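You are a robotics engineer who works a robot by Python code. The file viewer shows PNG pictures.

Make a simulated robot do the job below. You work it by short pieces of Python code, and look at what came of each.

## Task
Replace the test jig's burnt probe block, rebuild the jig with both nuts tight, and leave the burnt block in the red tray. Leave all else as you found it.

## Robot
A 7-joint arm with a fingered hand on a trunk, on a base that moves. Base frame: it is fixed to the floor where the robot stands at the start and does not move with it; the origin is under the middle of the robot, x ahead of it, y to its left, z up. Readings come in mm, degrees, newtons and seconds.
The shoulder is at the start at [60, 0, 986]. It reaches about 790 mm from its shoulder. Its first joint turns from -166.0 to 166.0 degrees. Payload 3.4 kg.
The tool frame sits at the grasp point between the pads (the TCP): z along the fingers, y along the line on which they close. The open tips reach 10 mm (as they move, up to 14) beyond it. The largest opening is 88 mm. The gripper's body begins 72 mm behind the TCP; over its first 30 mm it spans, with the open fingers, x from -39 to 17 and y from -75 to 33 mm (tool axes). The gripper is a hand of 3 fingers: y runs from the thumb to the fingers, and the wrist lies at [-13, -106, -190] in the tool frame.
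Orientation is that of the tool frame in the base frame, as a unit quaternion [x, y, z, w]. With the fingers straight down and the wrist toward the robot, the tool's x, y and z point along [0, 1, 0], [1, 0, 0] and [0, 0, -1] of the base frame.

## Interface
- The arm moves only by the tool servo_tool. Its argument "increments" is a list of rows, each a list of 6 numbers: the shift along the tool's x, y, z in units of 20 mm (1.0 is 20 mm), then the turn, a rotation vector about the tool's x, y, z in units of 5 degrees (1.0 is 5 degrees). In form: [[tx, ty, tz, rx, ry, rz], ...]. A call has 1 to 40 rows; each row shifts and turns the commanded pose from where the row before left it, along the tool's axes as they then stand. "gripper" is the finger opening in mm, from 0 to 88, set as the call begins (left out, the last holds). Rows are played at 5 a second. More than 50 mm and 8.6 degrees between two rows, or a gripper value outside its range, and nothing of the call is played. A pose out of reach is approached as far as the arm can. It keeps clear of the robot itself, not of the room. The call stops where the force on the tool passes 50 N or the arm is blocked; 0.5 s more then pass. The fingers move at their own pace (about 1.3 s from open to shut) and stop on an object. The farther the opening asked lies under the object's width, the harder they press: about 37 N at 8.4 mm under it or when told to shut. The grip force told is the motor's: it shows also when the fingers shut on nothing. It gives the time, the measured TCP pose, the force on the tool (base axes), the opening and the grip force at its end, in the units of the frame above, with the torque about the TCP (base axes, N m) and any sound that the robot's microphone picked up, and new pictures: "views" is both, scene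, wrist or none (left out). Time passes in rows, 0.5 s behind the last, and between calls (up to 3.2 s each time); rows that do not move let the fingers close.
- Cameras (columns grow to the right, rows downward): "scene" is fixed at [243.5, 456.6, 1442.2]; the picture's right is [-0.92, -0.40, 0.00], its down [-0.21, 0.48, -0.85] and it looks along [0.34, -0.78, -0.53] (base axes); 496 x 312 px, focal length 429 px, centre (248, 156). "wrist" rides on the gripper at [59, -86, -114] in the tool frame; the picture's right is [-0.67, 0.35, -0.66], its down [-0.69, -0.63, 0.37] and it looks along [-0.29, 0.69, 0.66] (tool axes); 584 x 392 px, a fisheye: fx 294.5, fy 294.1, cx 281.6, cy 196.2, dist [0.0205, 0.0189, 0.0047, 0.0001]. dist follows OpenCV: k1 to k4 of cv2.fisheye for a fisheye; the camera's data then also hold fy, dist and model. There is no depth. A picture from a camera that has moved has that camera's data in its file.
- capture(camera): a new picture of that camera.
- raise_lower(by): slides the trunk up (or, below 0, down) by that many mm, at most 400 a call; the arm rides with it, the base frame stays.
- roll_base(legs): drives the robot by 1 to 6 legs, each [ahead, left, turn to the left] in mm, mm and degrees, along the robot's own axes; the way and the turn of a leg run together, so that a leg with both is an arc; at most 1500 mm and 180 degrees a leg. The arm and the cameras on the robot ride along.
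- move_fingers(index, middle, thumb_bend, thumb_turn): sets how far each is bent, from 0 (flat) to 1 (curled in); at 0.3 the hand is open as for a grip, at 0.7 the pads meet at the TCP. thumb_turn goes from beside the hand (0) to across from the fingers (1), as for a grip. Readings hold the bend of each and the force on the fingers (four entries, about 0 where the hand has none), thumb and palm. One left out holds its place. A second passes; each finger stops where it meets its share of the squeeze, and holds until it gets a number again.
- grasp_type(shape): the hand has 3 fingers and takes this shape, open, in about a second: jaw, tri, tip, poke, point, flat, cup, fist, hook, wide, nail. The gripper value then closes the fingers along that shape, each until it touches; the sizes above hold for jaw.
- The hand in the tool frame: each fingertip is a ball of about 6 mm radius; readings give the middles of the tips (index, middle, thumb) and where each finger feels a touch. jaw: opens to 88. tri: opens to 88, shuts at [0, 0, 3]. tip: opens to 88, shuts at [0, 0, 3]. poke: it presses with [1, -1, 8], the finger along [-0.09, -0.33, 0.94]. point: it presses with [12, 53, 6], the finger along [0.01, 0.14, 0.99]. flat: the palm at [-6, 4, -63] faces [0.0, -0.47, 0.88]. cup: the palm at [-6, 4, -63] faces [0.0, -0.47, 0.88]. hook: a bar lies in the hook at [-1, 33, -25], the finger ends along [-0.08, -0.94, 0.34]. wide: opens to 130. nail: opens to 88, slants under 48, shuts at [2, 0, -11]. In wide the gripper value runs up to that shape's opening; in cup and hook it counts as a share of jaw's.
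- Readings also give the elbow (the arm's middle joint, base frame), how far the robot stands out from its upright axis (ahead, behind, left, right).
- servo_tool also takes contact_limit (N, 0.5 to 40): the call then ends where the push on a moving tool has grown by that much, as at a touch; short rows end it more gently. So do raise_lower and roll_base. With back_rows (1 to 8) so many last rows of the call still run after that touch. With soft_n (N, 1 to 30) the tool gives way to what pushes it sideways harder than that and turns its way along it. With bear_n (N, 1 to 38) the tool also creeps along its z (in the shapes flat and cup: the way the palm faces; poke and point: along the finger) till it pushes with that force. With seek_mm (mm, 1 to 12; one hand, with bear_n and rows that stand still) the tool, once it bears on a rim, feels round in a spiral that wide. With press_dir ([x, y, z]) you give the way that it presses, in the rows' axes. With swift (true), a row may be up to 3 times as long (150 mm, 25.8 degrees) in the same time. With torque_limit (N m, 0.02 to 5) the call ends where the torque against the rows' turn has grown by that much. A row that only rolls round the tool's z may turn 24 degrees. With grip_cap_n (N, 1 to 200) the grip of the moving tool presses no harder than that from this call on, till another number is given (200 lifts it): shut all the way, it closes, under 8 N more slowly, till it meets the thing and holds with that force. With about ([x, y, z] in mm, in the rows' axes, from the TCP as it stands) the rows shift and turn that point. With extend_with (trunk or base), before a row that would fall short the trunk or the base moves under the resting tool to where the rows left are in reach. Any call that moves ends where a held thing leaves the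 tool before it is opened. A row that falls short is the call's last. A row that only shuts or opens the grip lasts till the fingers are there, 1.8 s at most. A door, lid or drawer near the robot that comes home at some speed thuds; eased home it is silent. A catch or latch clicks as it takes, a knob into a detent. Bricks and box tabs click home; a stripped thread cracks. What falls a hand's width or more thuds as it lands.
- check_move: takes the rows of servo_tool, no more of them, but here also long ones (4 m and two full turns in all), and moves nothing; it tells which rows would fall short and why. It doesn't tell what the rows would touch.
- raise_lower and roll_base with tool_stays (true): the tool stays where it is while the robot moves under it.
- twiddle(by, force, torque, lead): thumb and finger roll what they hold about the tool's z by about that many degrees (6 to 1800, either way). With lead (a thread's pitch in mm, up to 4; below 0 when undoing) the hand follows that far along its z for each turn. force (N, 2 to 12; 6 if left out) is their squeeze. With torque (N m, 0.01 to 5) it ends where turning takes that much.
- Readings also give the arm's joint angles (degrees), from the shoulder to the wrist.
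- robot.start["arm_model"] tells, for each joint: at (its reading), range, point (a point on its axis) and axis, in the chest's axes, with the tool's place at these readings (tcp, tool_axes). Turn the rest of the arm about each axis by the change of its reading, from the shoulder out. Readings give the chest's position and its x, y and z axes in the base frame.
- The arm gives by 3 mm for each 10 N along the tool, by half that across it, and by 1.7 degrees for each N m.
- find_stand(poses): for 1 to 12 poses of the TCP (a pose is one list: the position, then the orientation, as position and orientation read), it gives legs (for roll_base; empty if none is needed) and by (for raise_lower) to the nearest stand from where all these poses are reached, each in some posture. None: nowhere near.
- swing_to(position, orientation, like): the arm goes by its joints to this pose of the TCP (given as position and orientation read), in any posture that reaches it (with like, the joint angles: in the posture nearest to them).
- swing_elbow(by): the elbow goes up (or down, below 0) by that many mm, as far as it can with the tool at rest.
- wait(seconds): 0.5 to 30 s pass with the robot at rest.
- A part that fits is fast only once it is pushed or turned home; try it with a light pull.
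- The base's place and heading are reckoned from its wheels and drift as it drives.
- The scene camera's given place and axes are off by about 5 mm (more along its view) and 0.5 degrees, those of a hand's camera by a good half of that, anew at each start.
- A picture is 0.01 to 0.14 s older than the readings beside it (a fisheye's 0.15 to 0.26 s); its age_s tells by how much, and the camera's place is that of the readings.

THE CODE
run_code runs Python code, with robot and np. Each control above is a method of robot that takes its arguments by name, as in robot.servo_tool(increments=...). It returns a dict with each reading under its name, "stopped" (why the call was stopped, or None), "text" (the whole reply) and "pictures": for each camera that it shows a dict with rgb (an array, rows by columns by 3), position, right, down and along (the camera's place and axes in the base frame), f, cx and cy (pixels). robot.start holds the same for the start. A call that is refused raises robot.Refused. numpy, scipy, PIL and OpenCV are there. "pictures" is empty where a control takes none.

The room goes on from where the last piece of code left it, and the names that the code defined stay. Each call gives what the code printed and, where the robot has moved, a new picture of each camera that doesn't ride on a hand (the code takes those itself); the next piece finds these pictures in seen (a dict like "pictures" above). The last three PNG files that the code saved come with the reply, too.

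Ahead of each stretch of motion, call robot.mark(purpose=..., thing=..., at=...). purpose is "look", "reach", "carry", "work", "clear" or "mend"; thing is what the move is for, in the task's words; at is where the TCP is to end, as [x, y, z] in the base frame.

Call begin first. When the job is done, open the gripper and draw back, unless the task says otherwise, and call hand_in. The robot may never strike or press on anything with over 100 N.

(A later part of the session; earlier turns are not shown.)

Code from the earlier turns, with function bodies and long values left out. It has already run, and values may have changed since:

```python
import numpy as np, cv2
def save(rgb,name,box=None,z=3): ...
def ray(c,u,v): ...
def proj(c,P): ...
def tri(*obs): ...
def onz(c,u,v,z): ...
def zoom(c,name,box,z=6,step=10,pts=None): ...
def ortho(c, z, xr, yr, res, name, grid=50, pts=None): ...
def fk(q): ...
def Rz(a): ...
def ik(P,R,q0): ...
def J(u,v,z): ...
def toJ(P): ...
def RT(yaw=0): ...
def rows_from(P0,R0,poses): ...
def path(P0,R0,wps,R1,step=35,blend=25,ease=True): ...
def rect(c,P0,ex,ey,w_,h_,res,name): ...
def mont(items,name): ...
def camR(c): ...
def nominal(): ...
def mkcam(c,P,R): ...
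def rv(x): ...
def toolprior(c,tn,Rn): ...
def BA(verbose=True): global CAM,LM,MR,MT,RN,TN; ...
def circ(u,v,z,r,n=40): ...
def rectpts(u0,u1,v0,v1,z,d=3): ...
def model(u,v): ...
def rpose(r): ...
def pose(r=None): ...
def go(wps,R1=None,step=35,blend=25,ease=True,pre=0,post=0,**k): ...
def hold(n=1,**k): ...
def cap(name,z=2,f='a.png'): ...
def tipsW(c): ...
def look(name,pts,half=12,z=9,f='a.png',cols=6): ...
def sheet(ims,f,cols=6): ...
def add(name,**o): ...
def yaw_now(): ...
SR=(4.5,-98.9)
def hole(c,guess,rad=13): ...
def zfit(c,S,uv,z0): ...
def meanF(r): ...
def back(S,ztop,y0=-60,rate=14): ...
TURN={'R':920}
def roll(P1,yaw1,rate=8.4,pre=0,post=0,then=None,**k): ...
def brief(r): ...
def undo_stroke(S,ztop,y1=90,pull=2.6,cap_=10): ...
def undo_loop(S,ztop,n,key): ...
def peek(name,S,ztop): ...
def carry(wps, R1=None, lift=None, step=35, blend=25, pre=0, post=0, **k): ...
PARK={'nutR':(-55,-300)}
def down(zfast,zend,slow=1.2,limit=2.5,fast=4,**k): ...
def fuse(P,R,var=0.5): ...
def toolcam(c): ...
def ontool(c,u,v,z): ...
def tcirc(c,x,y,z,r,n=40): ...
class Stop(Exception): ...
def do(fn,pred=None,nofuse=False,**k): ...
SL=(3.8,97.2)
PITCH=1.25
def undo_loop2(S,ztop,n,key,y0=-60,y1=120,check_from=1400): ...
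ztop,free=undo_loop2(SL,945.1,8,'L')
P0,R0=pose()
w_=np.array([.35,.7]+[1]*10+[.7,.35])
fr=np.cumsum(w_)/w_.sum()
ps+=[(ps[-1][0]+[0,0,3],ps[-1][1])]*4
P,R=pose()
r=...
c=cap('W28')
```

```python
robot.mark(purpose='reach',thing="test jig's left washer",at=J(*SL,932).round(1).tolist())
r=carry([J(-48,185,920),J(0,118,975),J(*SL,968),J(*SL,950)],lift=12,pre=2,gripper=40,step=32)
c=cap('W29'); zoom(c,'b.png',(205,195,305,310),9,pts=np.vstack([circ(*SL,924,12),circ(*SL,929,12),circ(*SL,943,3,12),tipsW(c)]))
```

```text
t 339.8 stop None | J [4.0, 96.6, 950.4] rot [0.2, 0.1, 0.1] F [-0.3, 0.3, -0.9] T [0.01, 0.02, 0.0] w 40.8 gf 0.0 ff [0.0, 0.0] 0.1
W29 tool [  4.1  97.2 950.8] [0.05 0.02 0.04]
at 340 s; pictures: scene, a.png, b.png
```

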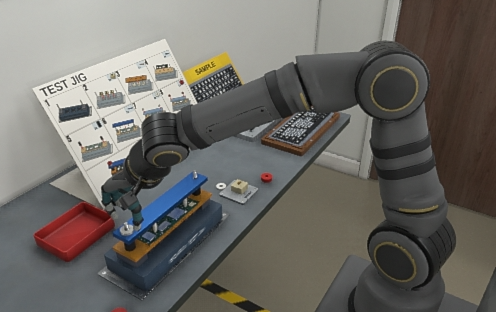

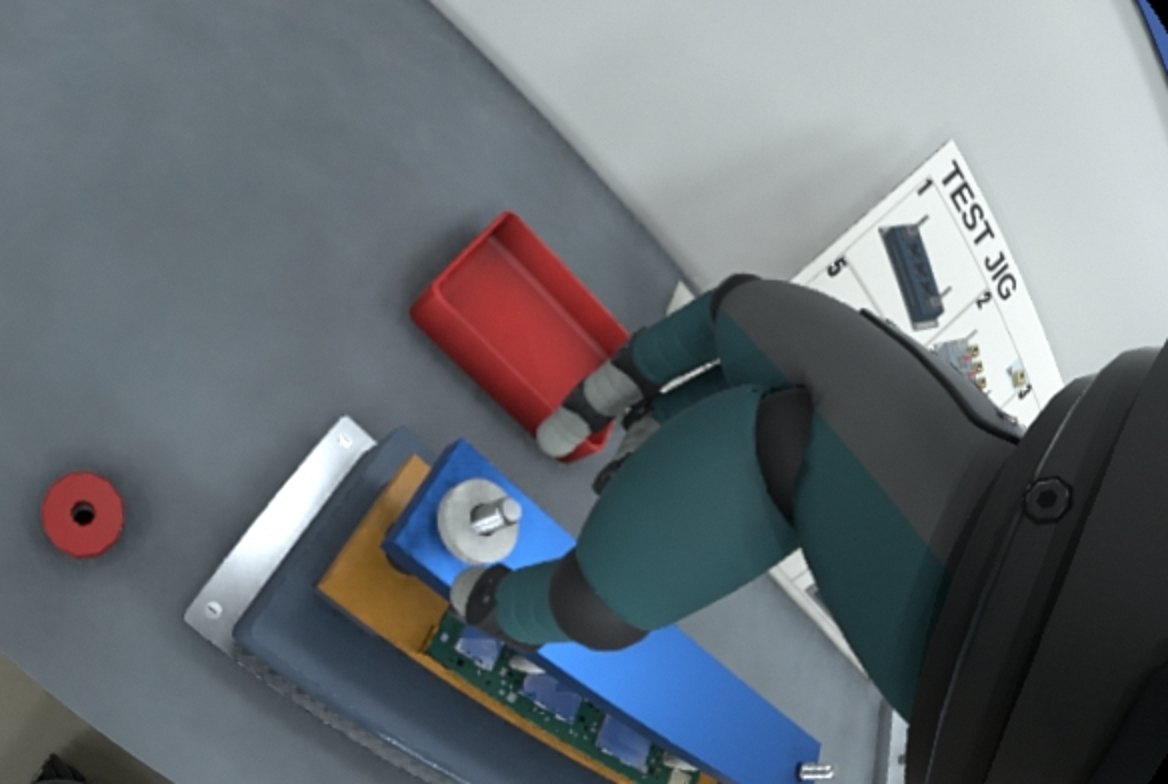

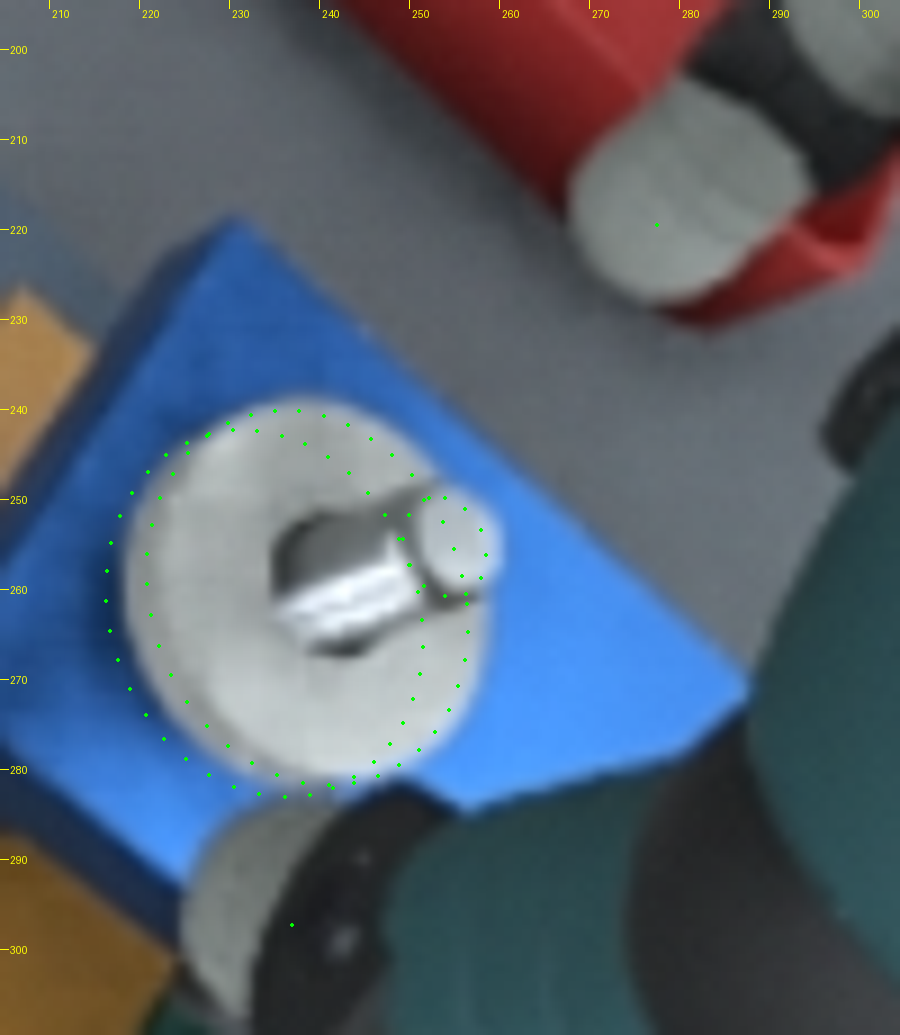

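```python
r=go([J(4.4,97.0,946),J(4.4,97.0,938)],gripper=29,step=7)
r=down(936,928,limit=3,slow=1.0)
print(r['fingertips'])
c=cap('W30'); zoom(c,'b.png',(215,195,315,310),9,pts=np.vstack([circ(*SL,929.5,12),tipsW(c)]))
```

```text
t 341.0 stop None | J [2.9, 97.8, 937.0] rot [0.3, 0.1, 0.1] F [-0.2, 0.3, 0.8] T [-0.02, 0.0, 0.02] w 31.2 gf 0.0 ff [0.0, 0.0] 0.0
t 342.5 stop stopped in row 5: the force on the tool changed by as much as was asked; the commanded pose now lies on the row's line, as far along as the tool got | J [3.2, 97.7, 932.9] rot [0.3, -0.0, 0.1] F [0.0, 0.9, 1.2] T [0.03, -0.03, 0.01] w 29.4 gf 0.1 ff [1.4, 0.0] 0.2
    ['touch: [[0.4, 19.6, 8.8], -, -]', "stopped in row 5: the force on the tool changed by as much as was asked; the commanded pose now lies on the row's line, as far along as the tool got"]
[[0.6, 19.2, 2.6], [-6.8, -2.5, -39.6], [0.2, -20.7, 2.0]]
W30 tool [  3.8  97.2 933.2] [0.11 0.02 0.07]
at 343 s; pictures: scene, a.png, b.png
```

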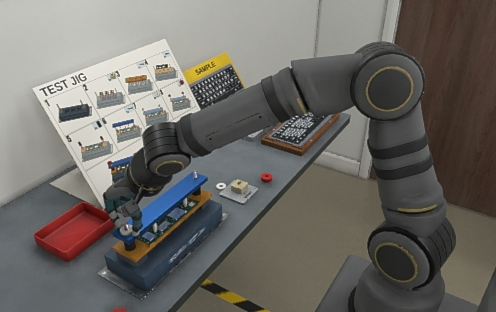

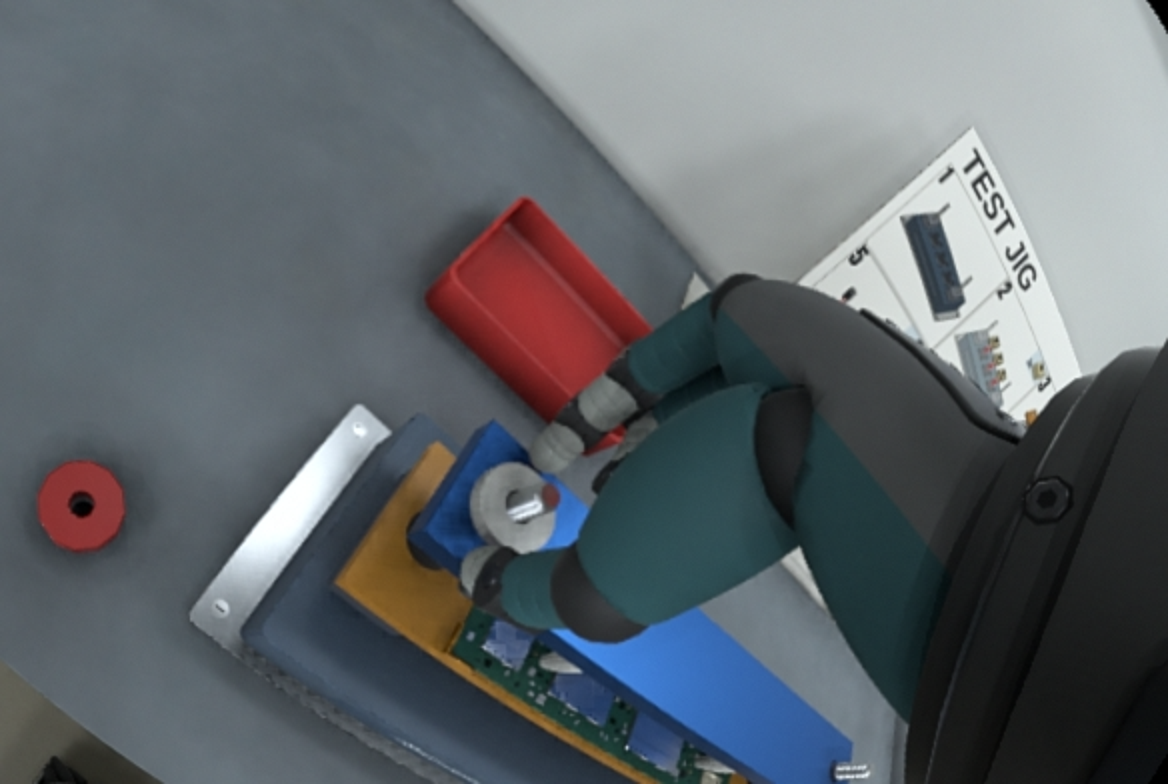

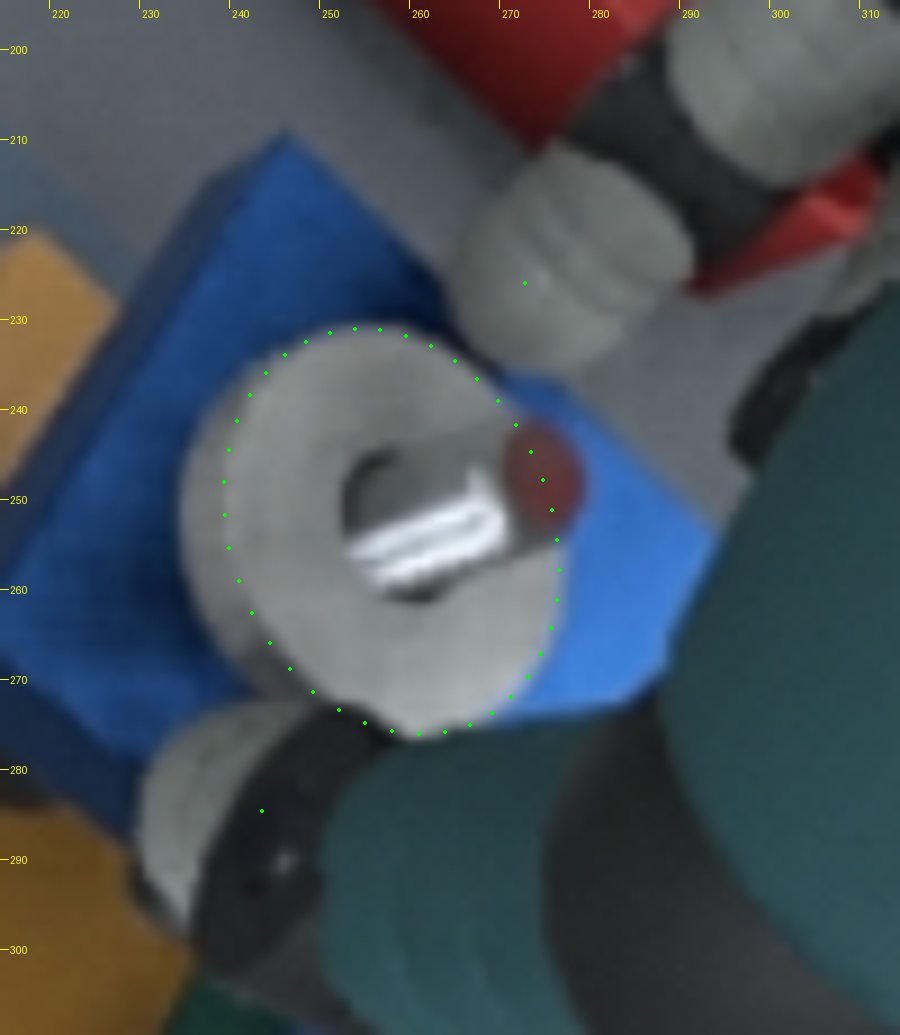

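```python
P,R=pose()
r=go([J(4.3,97.1,P[2]-1.0)],post=5,gripper=0,grip_cap_n=6)
print(r['fingertips'])
c=cap('W31'); zoom(c,'b.png',(215,195,315,310),9,pts=np.vstack([circ(*SL,929.5,12),tipsW(c)]))
```

```text
t 343.9 stop None | J [4.4, 95.9, 934.1] rot [-0.1, -0.2, -0.3] F [0.4, -0.1, 2.8] T [0.02, -0.06, 0.02] w 24.6 gf 5.8 ff [7.0, 0.0] 5.7
    ['mean force: [0.59, 0.4, 3.12]', 'touch: [[-2.8, 18.3, 9.1], -, [-4.4, -20.8, 9.2]]']
[[-0.5, 17.8, 3.8], [-7.0, -2.9, -45.1], [0.7, -19.7, 2.4]]
W31 tool [  4.3  96.9 933. ] [-0.04 -0.07 -0.06]
at 344 s; pictures: scene, a.png, b.png
```

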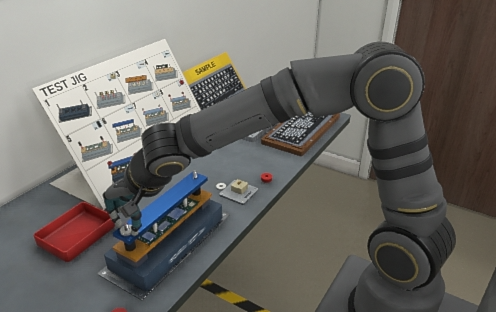

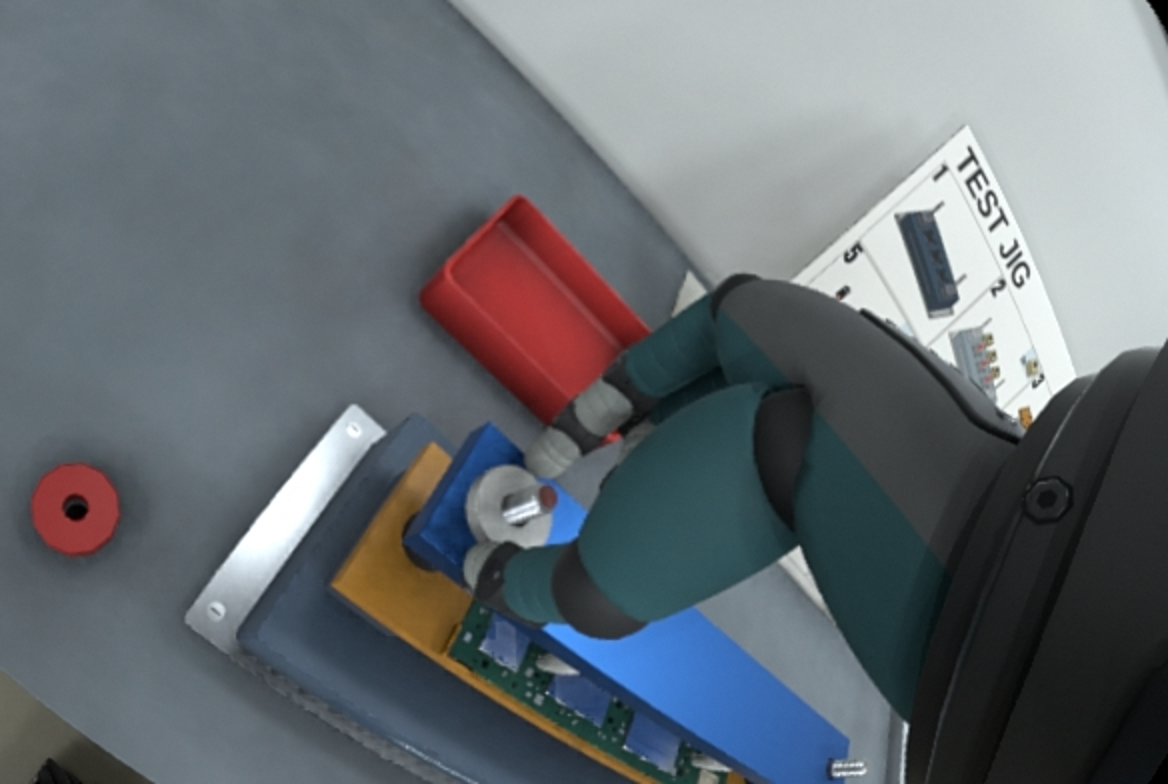

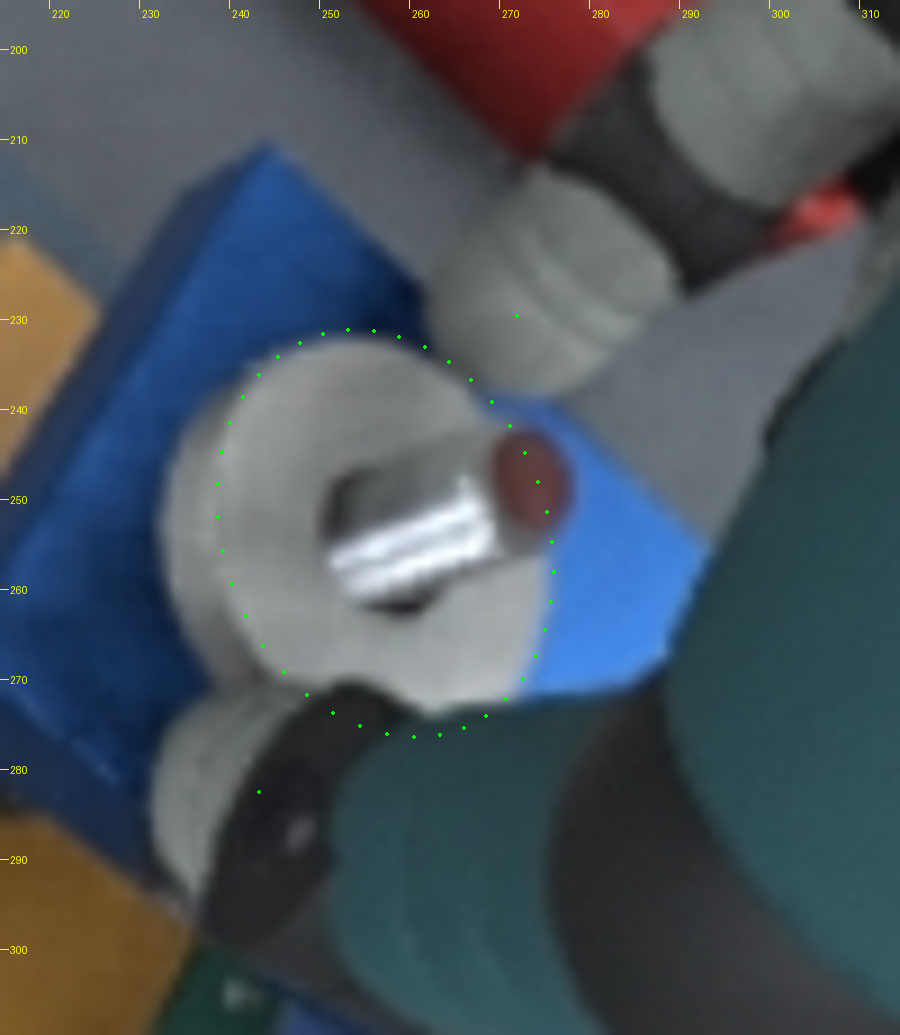

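```python
P,R=pose()
r=go([P+[0,0,1.2]],pre=1,post=2,gripper=28)
print(r['fingertips'])
c=cap('W32'); zoom(c,'b.png',(215,195,315,310),9,pts=np.vstack([circ(*SL,929.5,12),tipsW(c)]))
```

```text
t 344.9 stop None | J [4.6, 95.6, 934.0] rot [-0.2, 0.0, -0.3] F [-0.1, -0.5, 0.8] T [0.04, -0.02, 0.01] w 29.0 gf 0.0 ff [0.1, 0.0] 0.7
    ['mean force: [-0.34, -0.14, 1.29]', 'touch: [-, -, [-0.2, -20.5, 8.4]]']
[[-0.8, 19.4, 2.6], [-6.2, -2.1, -40.3], [0.7, -19.7, 2.4]]
W32 tool [  4.4  96.7 934.2] [-0.05 -0.02 -0.06]
at 345 s; pictures: scene, a.png, b.png
```

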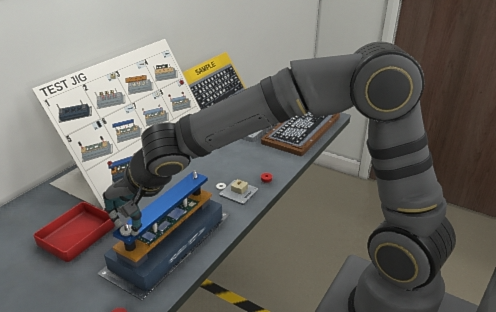

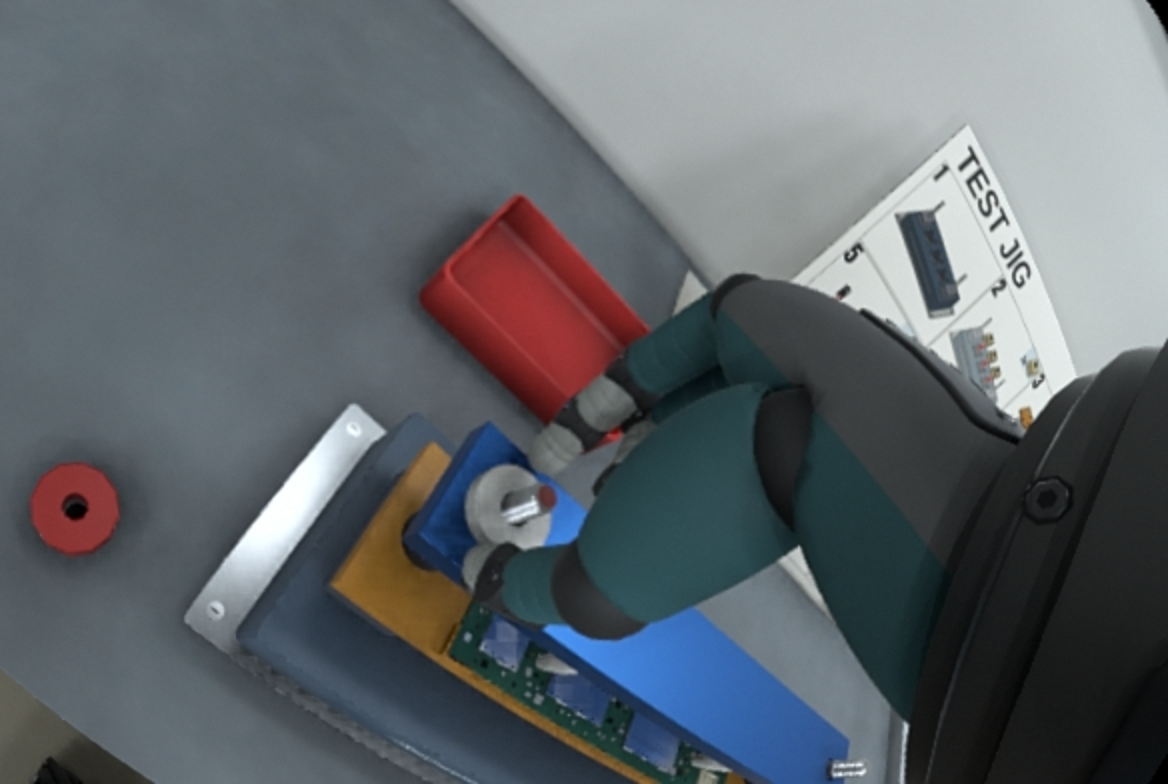

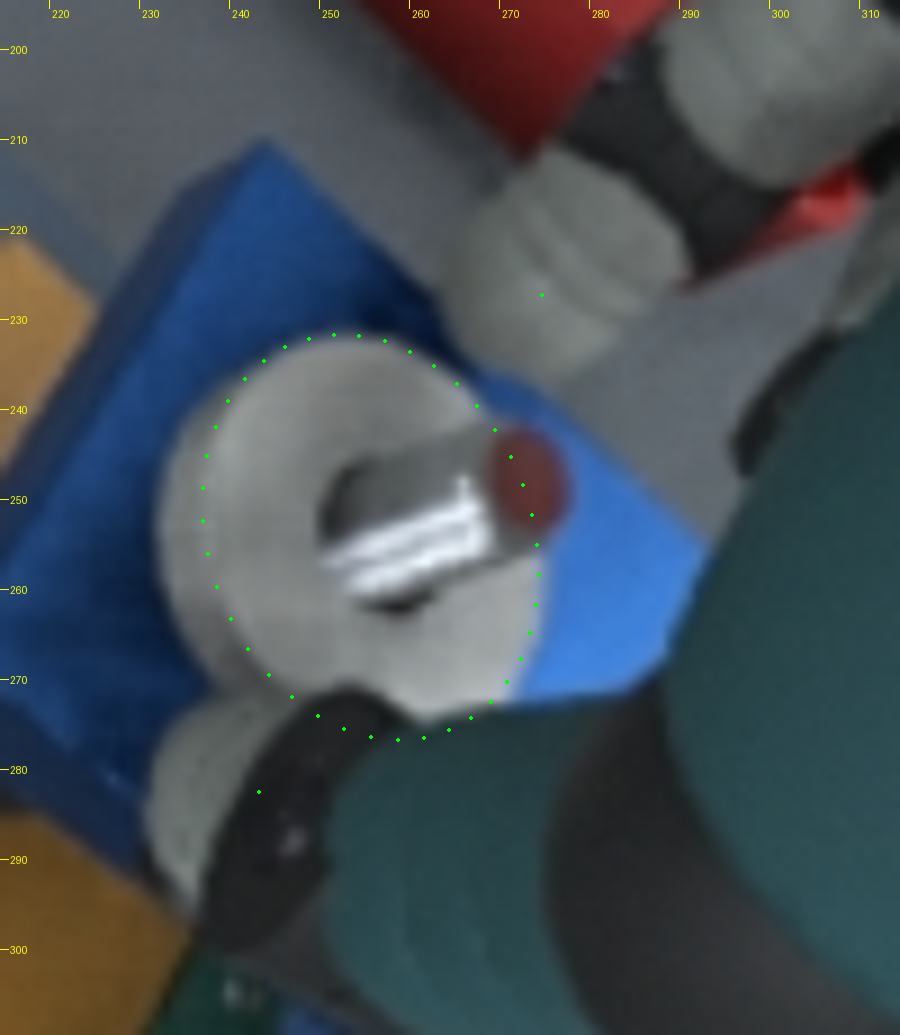

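```python
P,R=pose()
r=go([P+[0,0,0.6]],post=6,gripper=0,grip_cap_n=6)
print(r['fingertips'])
c=cap('W33'); zoom(c,'b.png',(215,195,315,310),9,pts=np.vstack([circ(*SL,929.5,12),tipsW(c)]))
```

```text
t 346.4 stop None | J [5.7, 95.0, 935.2] rot [-0.1, -0.1, 0.1] F [-0.3, -0.8, 2.7] T [0.0, -0.02, -0.01] w 20.3 gf 5.1 ff [3.5, 0.0] 3.8
    ['mean force: [-0.36, 0.11, 1.71]', 'touch: [[0.5, 11.2, 5.2], -, [0.7, -11.8, 4.9]]']
[[0.2, 14.9, 3.1], [-6.8, -2.7, -47.4], [-0.1, -16.7, 1.7]]
W33 tool [  4.7  96.4 935. ] [-0.01 -0.02  0.01]
at 346 s; pictures: scene, a.png, b.png
```

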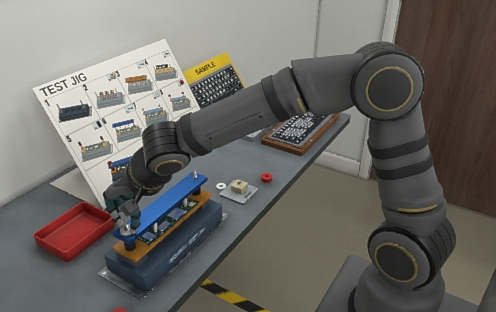

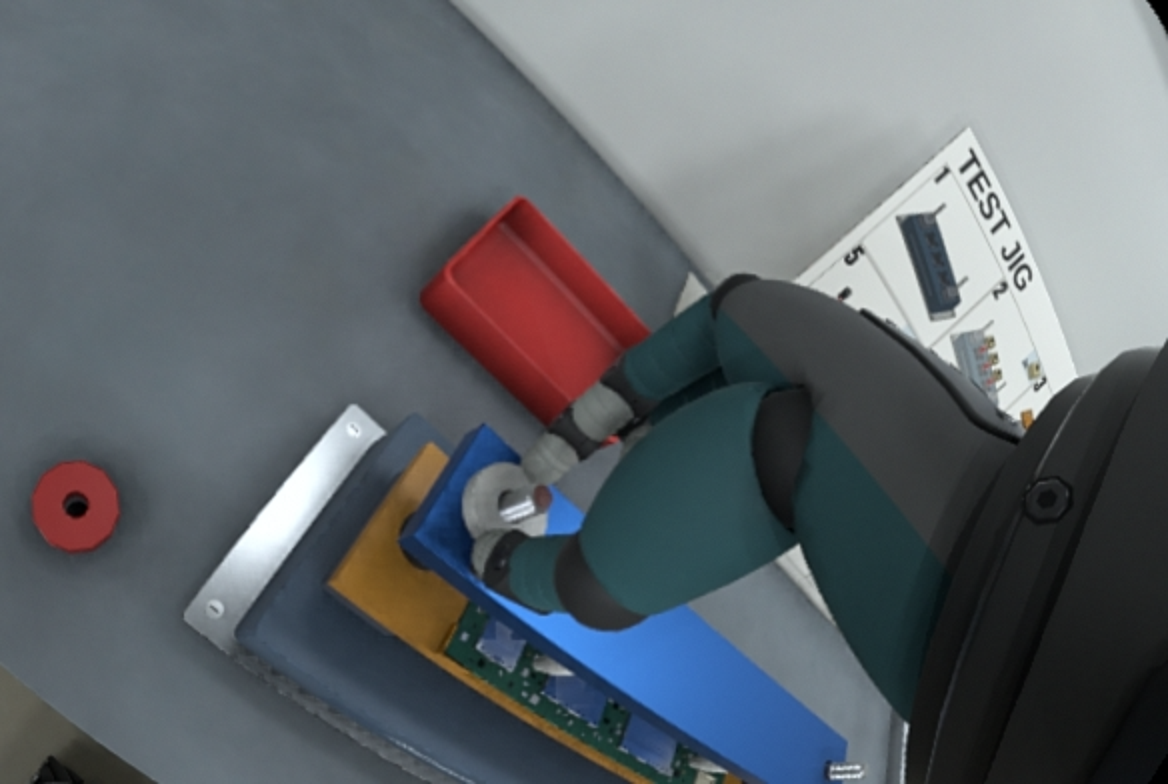

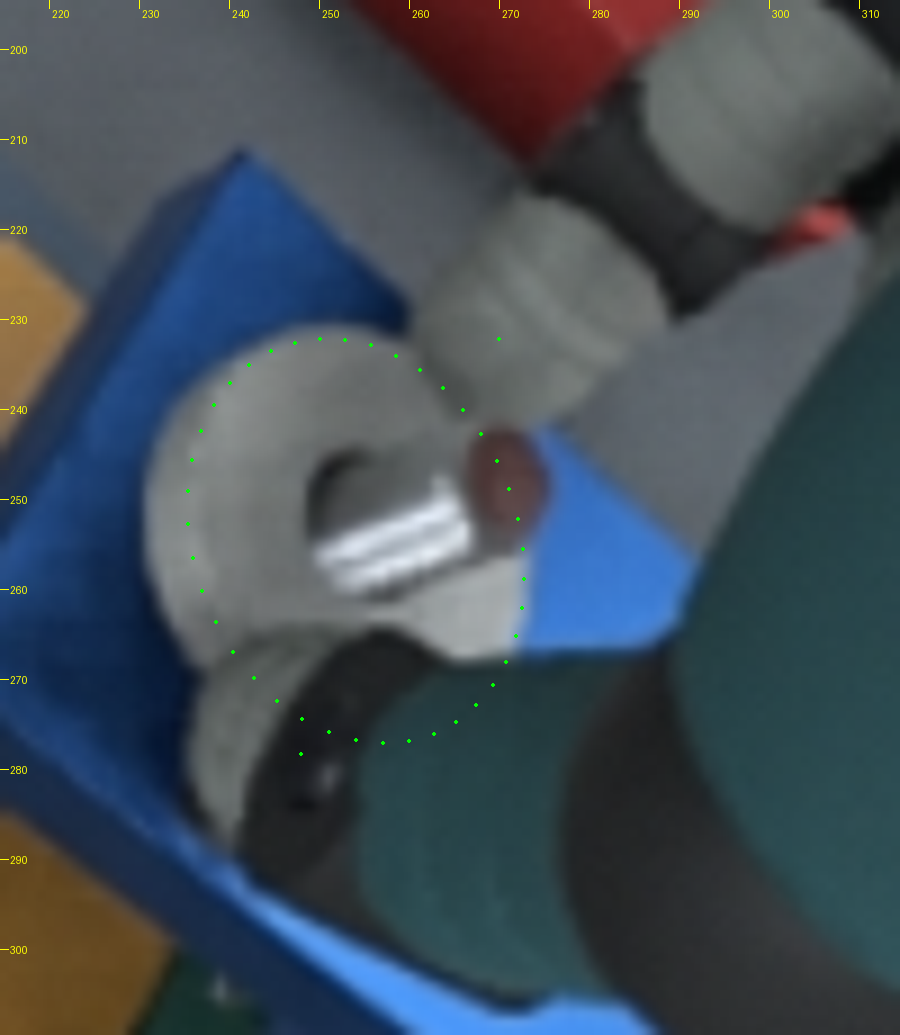

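```python
P,R=pose()
r=go([P+[0,0.4,-2.3]],pre=2,post=2,gripper=23.5,step=1.0,ease=False)
print(r['fingertips'])
```

```text
t 348.4 stop None | J [3.7, 97.1, 934.7] rot [-0.1, -0.1, -0.0] F [-0.7, -1.9, 7.1] T [0.03, 0.06, 0.01] w 20.3 gf 0.0 ff [3.0, 0.1] 4.1
    ['mean force: [-0.48, -0.88, 6.03]', 'touch: [[3.4, 16.7, 10.7], -, [2.1, -18.1, 8.7]]']
[[0.6, 16.9, 3.3], [-6.8, -2.7, -47.4], [0.7, -17.0, 2.6]]
at 349 s; pictures: scene
```

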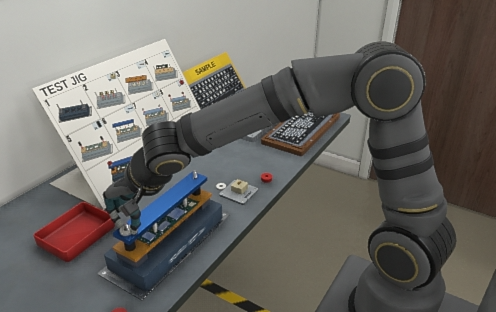

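```python
r=hold(4,gripper=0,grip_cap_n=6,bear_n=4)
print(r['fingertips'])
c=cap('W34'); zoom(c,'b.png',(215,195,315,310),9,pts=np.vstack([circ(*SL,929.5,12),tipsW(c)]))
```

```text
t 349.5 stop None | J [3.8, 96.8, 934.3] rot [-0.1, -0.1, -0.0] F [-0.8, -0.9, 3.4] T [-0.03, 0.01, 0.01] w 21.5 gf 5.0 ff [3.6, 0.1] 4.7
    ['mean force: [-0.58, -0.78, 4.64]', 'touch: [[1.4, 11.8, 4.2], -, [1.5, -11.3, 4.6]]']
[[0.2, 14.9, 3.3], [-7.2, -3.3, -46.3], [-0.2, -15.2, 1.5]]
W34 tool [  4.2  96.8 934.6] [-0.02 -0.03 -0.  ]
at 350 s; pictures: scene, a.png, b.png
```

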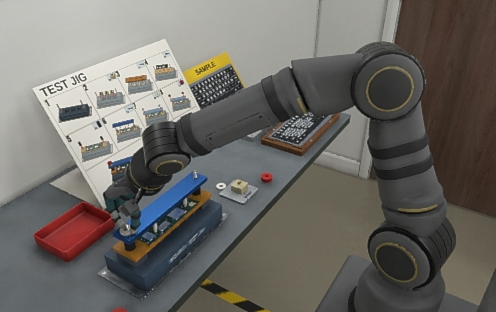

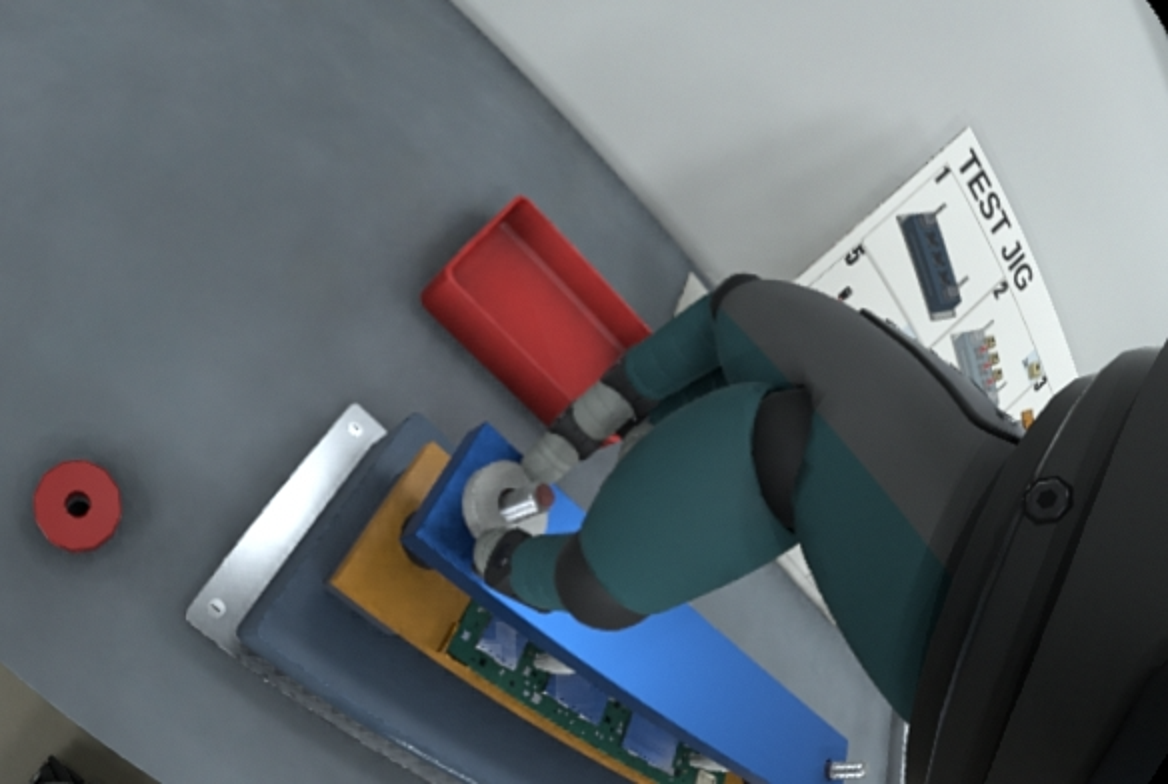

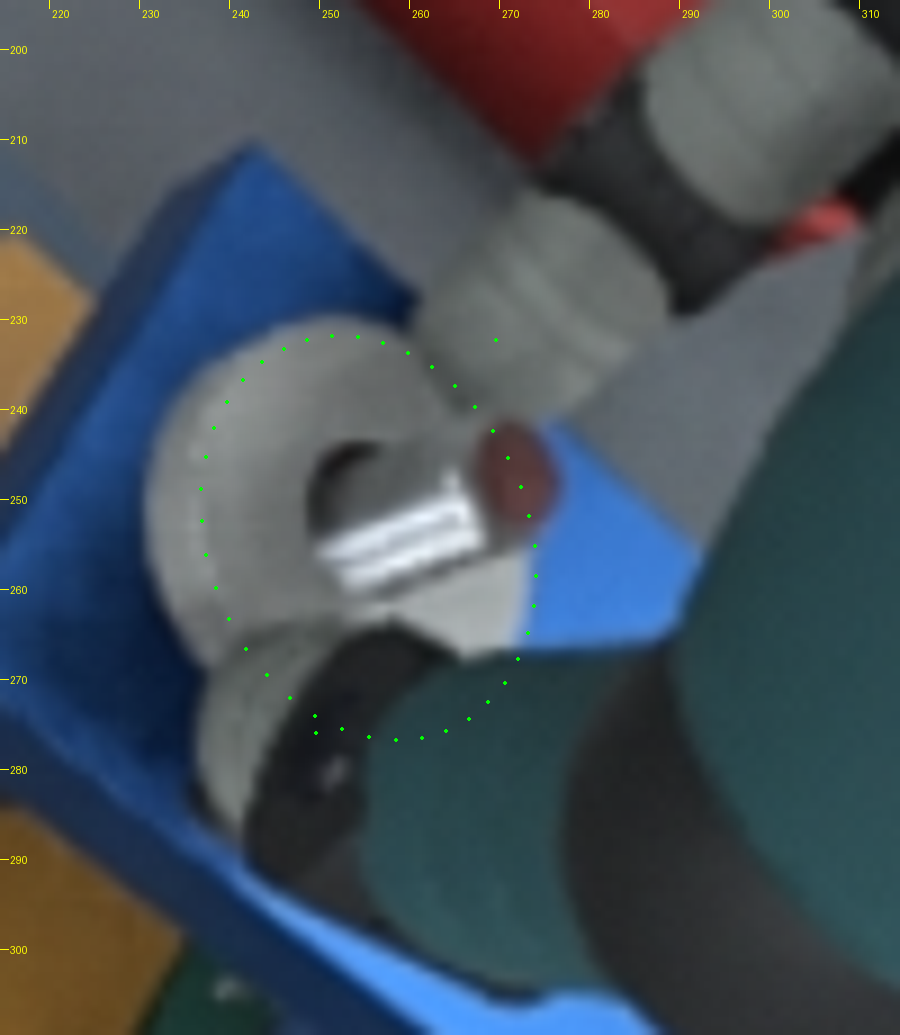

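```python
robot.mark(purpose='carry',thing="test jig's left washer",at=J(0,185,830).round(1).tolist())
u,v,z=toJ(pose()[0])
r=go([J(u-0.3,v-0.5,z+2),J(u-0.3,v-0.5,z+10)],step=3,blend=1,post=2)
print(r['fingertips'])
c=cap('W35'); zoom(c,'b.png',(215,195,315,310),9,pts=np.vstack([tipsW(c)]))
```

```text
t 351.4 stop stopped in row 8: the held thing left the tool; the commanded pose is now the measured one | J [3.4, 96.7, 943.4] rot [-0.1, -0.1, 0.1] F [-1.3, 0.9, 0.8] T [0.02, -0.02, 0.01] w 5.8 gf 0.2 ff [0.0, 0.1] 1.0
    ['mean force: [-0.55, 0.99, -0.44]', 'touch: [-, -, [1.0, -5.0, 3.0]]', 'stopped in row 8: the held thing left the tool; the commanded pose is now the measured one']
Traceback (most recent call last):
  File "code51", line 4, in <module>
    r=go([J(u-0.3,v-0.5,z+2),J(u-0.3,v-0.5,z+10)],step=3,blend=1,post=2)
  File "code15", line 20, in go
    return do('servo_tool',pred=ps[-1],increments=rows,**k)
  File "code38", line 7, in do
    if r['stopped'] and not any(x in k for x in('contact_limit','torque_limit','seek_mm')) or (r['stopped'] and 'left the tool' in r['stopped']): raise Stop(r['stopped'])
                                                                                                                                                  ^^^^^^^^^^^^^^^^^^^^^^^^
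Stop: stopped in row 8: the held thing left the tool; the commanded pose is now the measured one
at 351 s; pictures: scene
```

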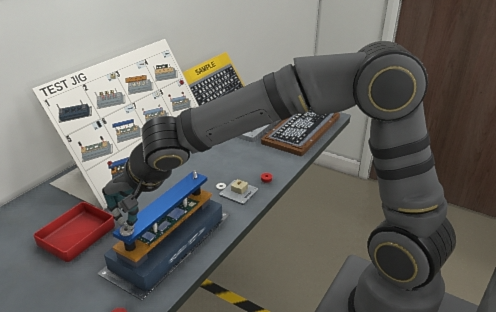

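```python
robot.mark(purpose='reach',thing="test jig's blue bar",at=J(4.3,2,924).round(1).tolist())
r=carry([J(4.3,80,965),J(4.3,2,965)],lift=12,pre=1,gripper=40,grip_cap_n=200,step=25)
do('grasp_type',shape='jaw')
r=go([J(4.3,2,945)],gripper=56,step=8); print(r['fingertips'])
c=cap('W36')
M=np.vstack([rectpts(4.3-20,4.3+20,-115.5,113.5,925),circ(*SL,930,12),circ(*SR,943,3,12),circ(*SL,943,3,12),tipsW(c)])
zoom(c,'b.png',(80,90,420,392),4,step=20,pts=M)
```

```text
t 354.6 stop None | J [4.9, 0.6, 964.1] rot [-0.1, -0.1, 0.1] F [0.0, -1.1, 0.3] T [0.01, 0.02, -0.01] w 39.5 gf 0.1 ff [0.1, 0.1] 0.0
t 355.5 stop None | J [4.8, 0.7, 964.1] rot [-0.1, -0.1, 0.1] F [-0.7, -0.1, -0.5] T [-0.02, -0.02, -0.01] w 84.4 gf 0.1 ff [0.1, 0.0] 0.0
t 357.0 stop None | J [5.0, 3.5, 945.8] rot [-0.1, -0.1, 0.1] F [-0.1, -0.2, -0.3] T [0.01, 0.0, -0.02] w 56.7 gf 0.2 ff [0.1, 0.0] 0.1
[[4.9, 33.7, 3.4], [-8.8, 34.1, 2.8], [0.0, -34.7, 2.8]]
W36 tool [  4.5   2.5 945.2] [-0.   -0.03  0.03]
at 357 s; pictures: scene, a.png, b.png
```

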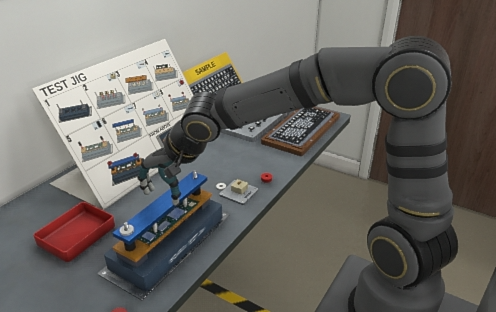

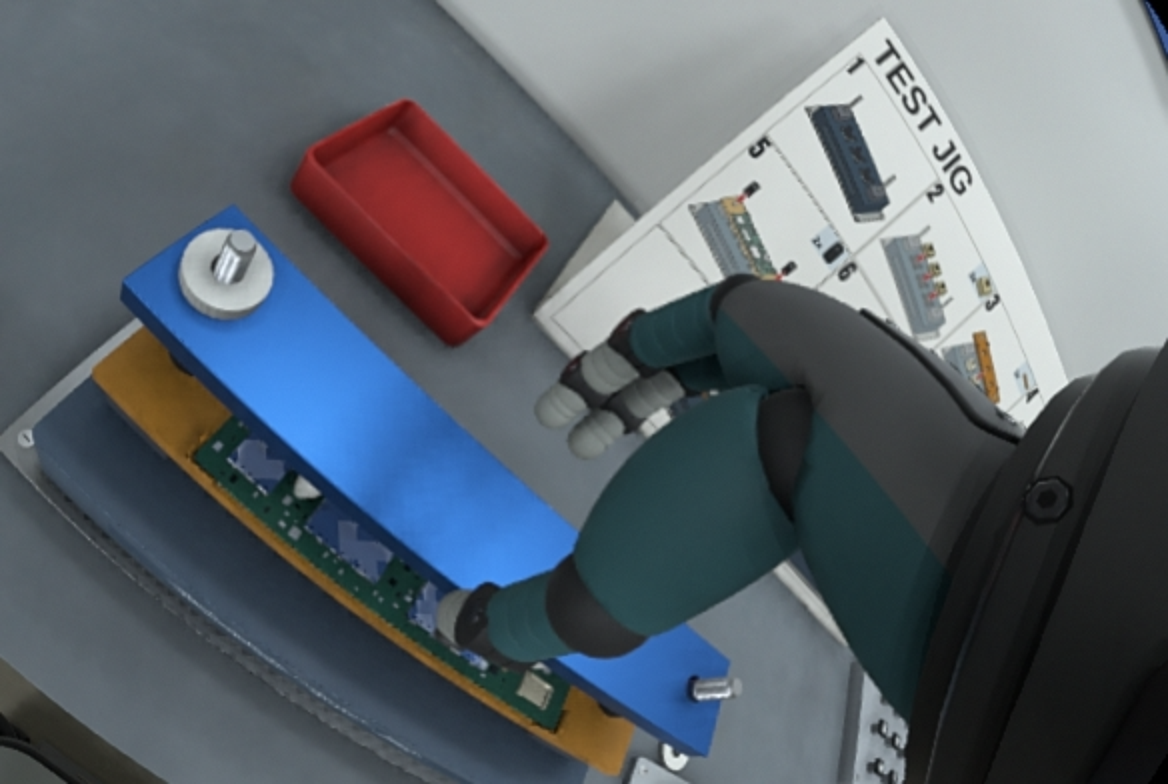

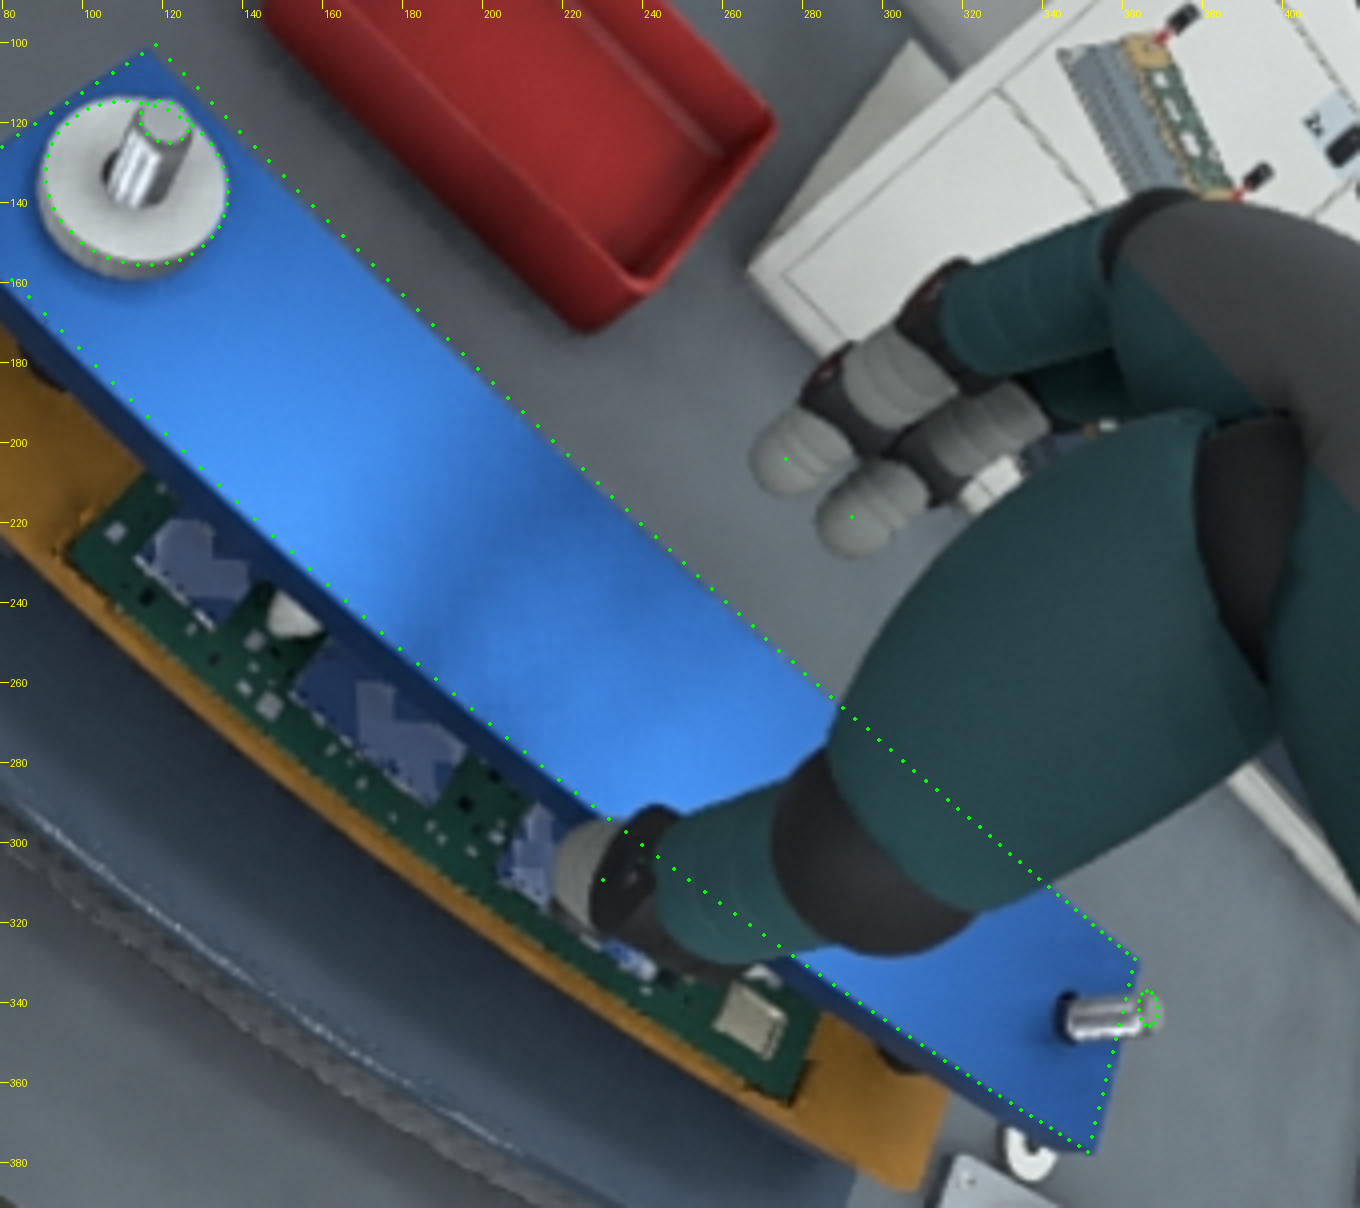

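```python
r=go([J(4.3,2,923.6)],step=8)
r=hold(4,gripper=25,grip_cap_n=22); print(r['fingertips'])
c=cap('W37')
zoom(c,'b.png',(60,60,420,392),4,step=20,pts=np.vstack([rectpts(4.3-20,4.3+20,-115.5,113.5,925),tipsW(c)]))
```

```text
t 358.3 stop None | J [4.4, 2.6, 923.7] rot [-0.1, -0.1, 0.1] F [0.0, -0.2, 1.1] T [0.01, -0.01, 0.02] w 57.0 gf 0.1 ff [0.1, 0.0] 0.0
t 359.8 stop None | J [4.4, 2.5, 923.2] rot [-0.1, -0.1, 0.1] F [-0.1, -0.5, -0.2] T [0.04, -0.03, 0.03] w 30.8 gf 21.9 ff [12.8, 8.1] 20.7
    ['mean force: [0.0, 0.0, 0.2]', 'touch: [[3.9, 20.3, 2.9], [-10.6, 20.1, 3.1], [0.2, -20.4, 2.7]]']
[[3.8, 22.5, 2.3], [-9.9, 23.4, 2.7], [0.0, -24.0, 2.6]]
W37 tool [  4.3   2.4 923.5] [-0.02 -0.04  0.04]
at 360 s; pictures: scene, a.png, b.png
```

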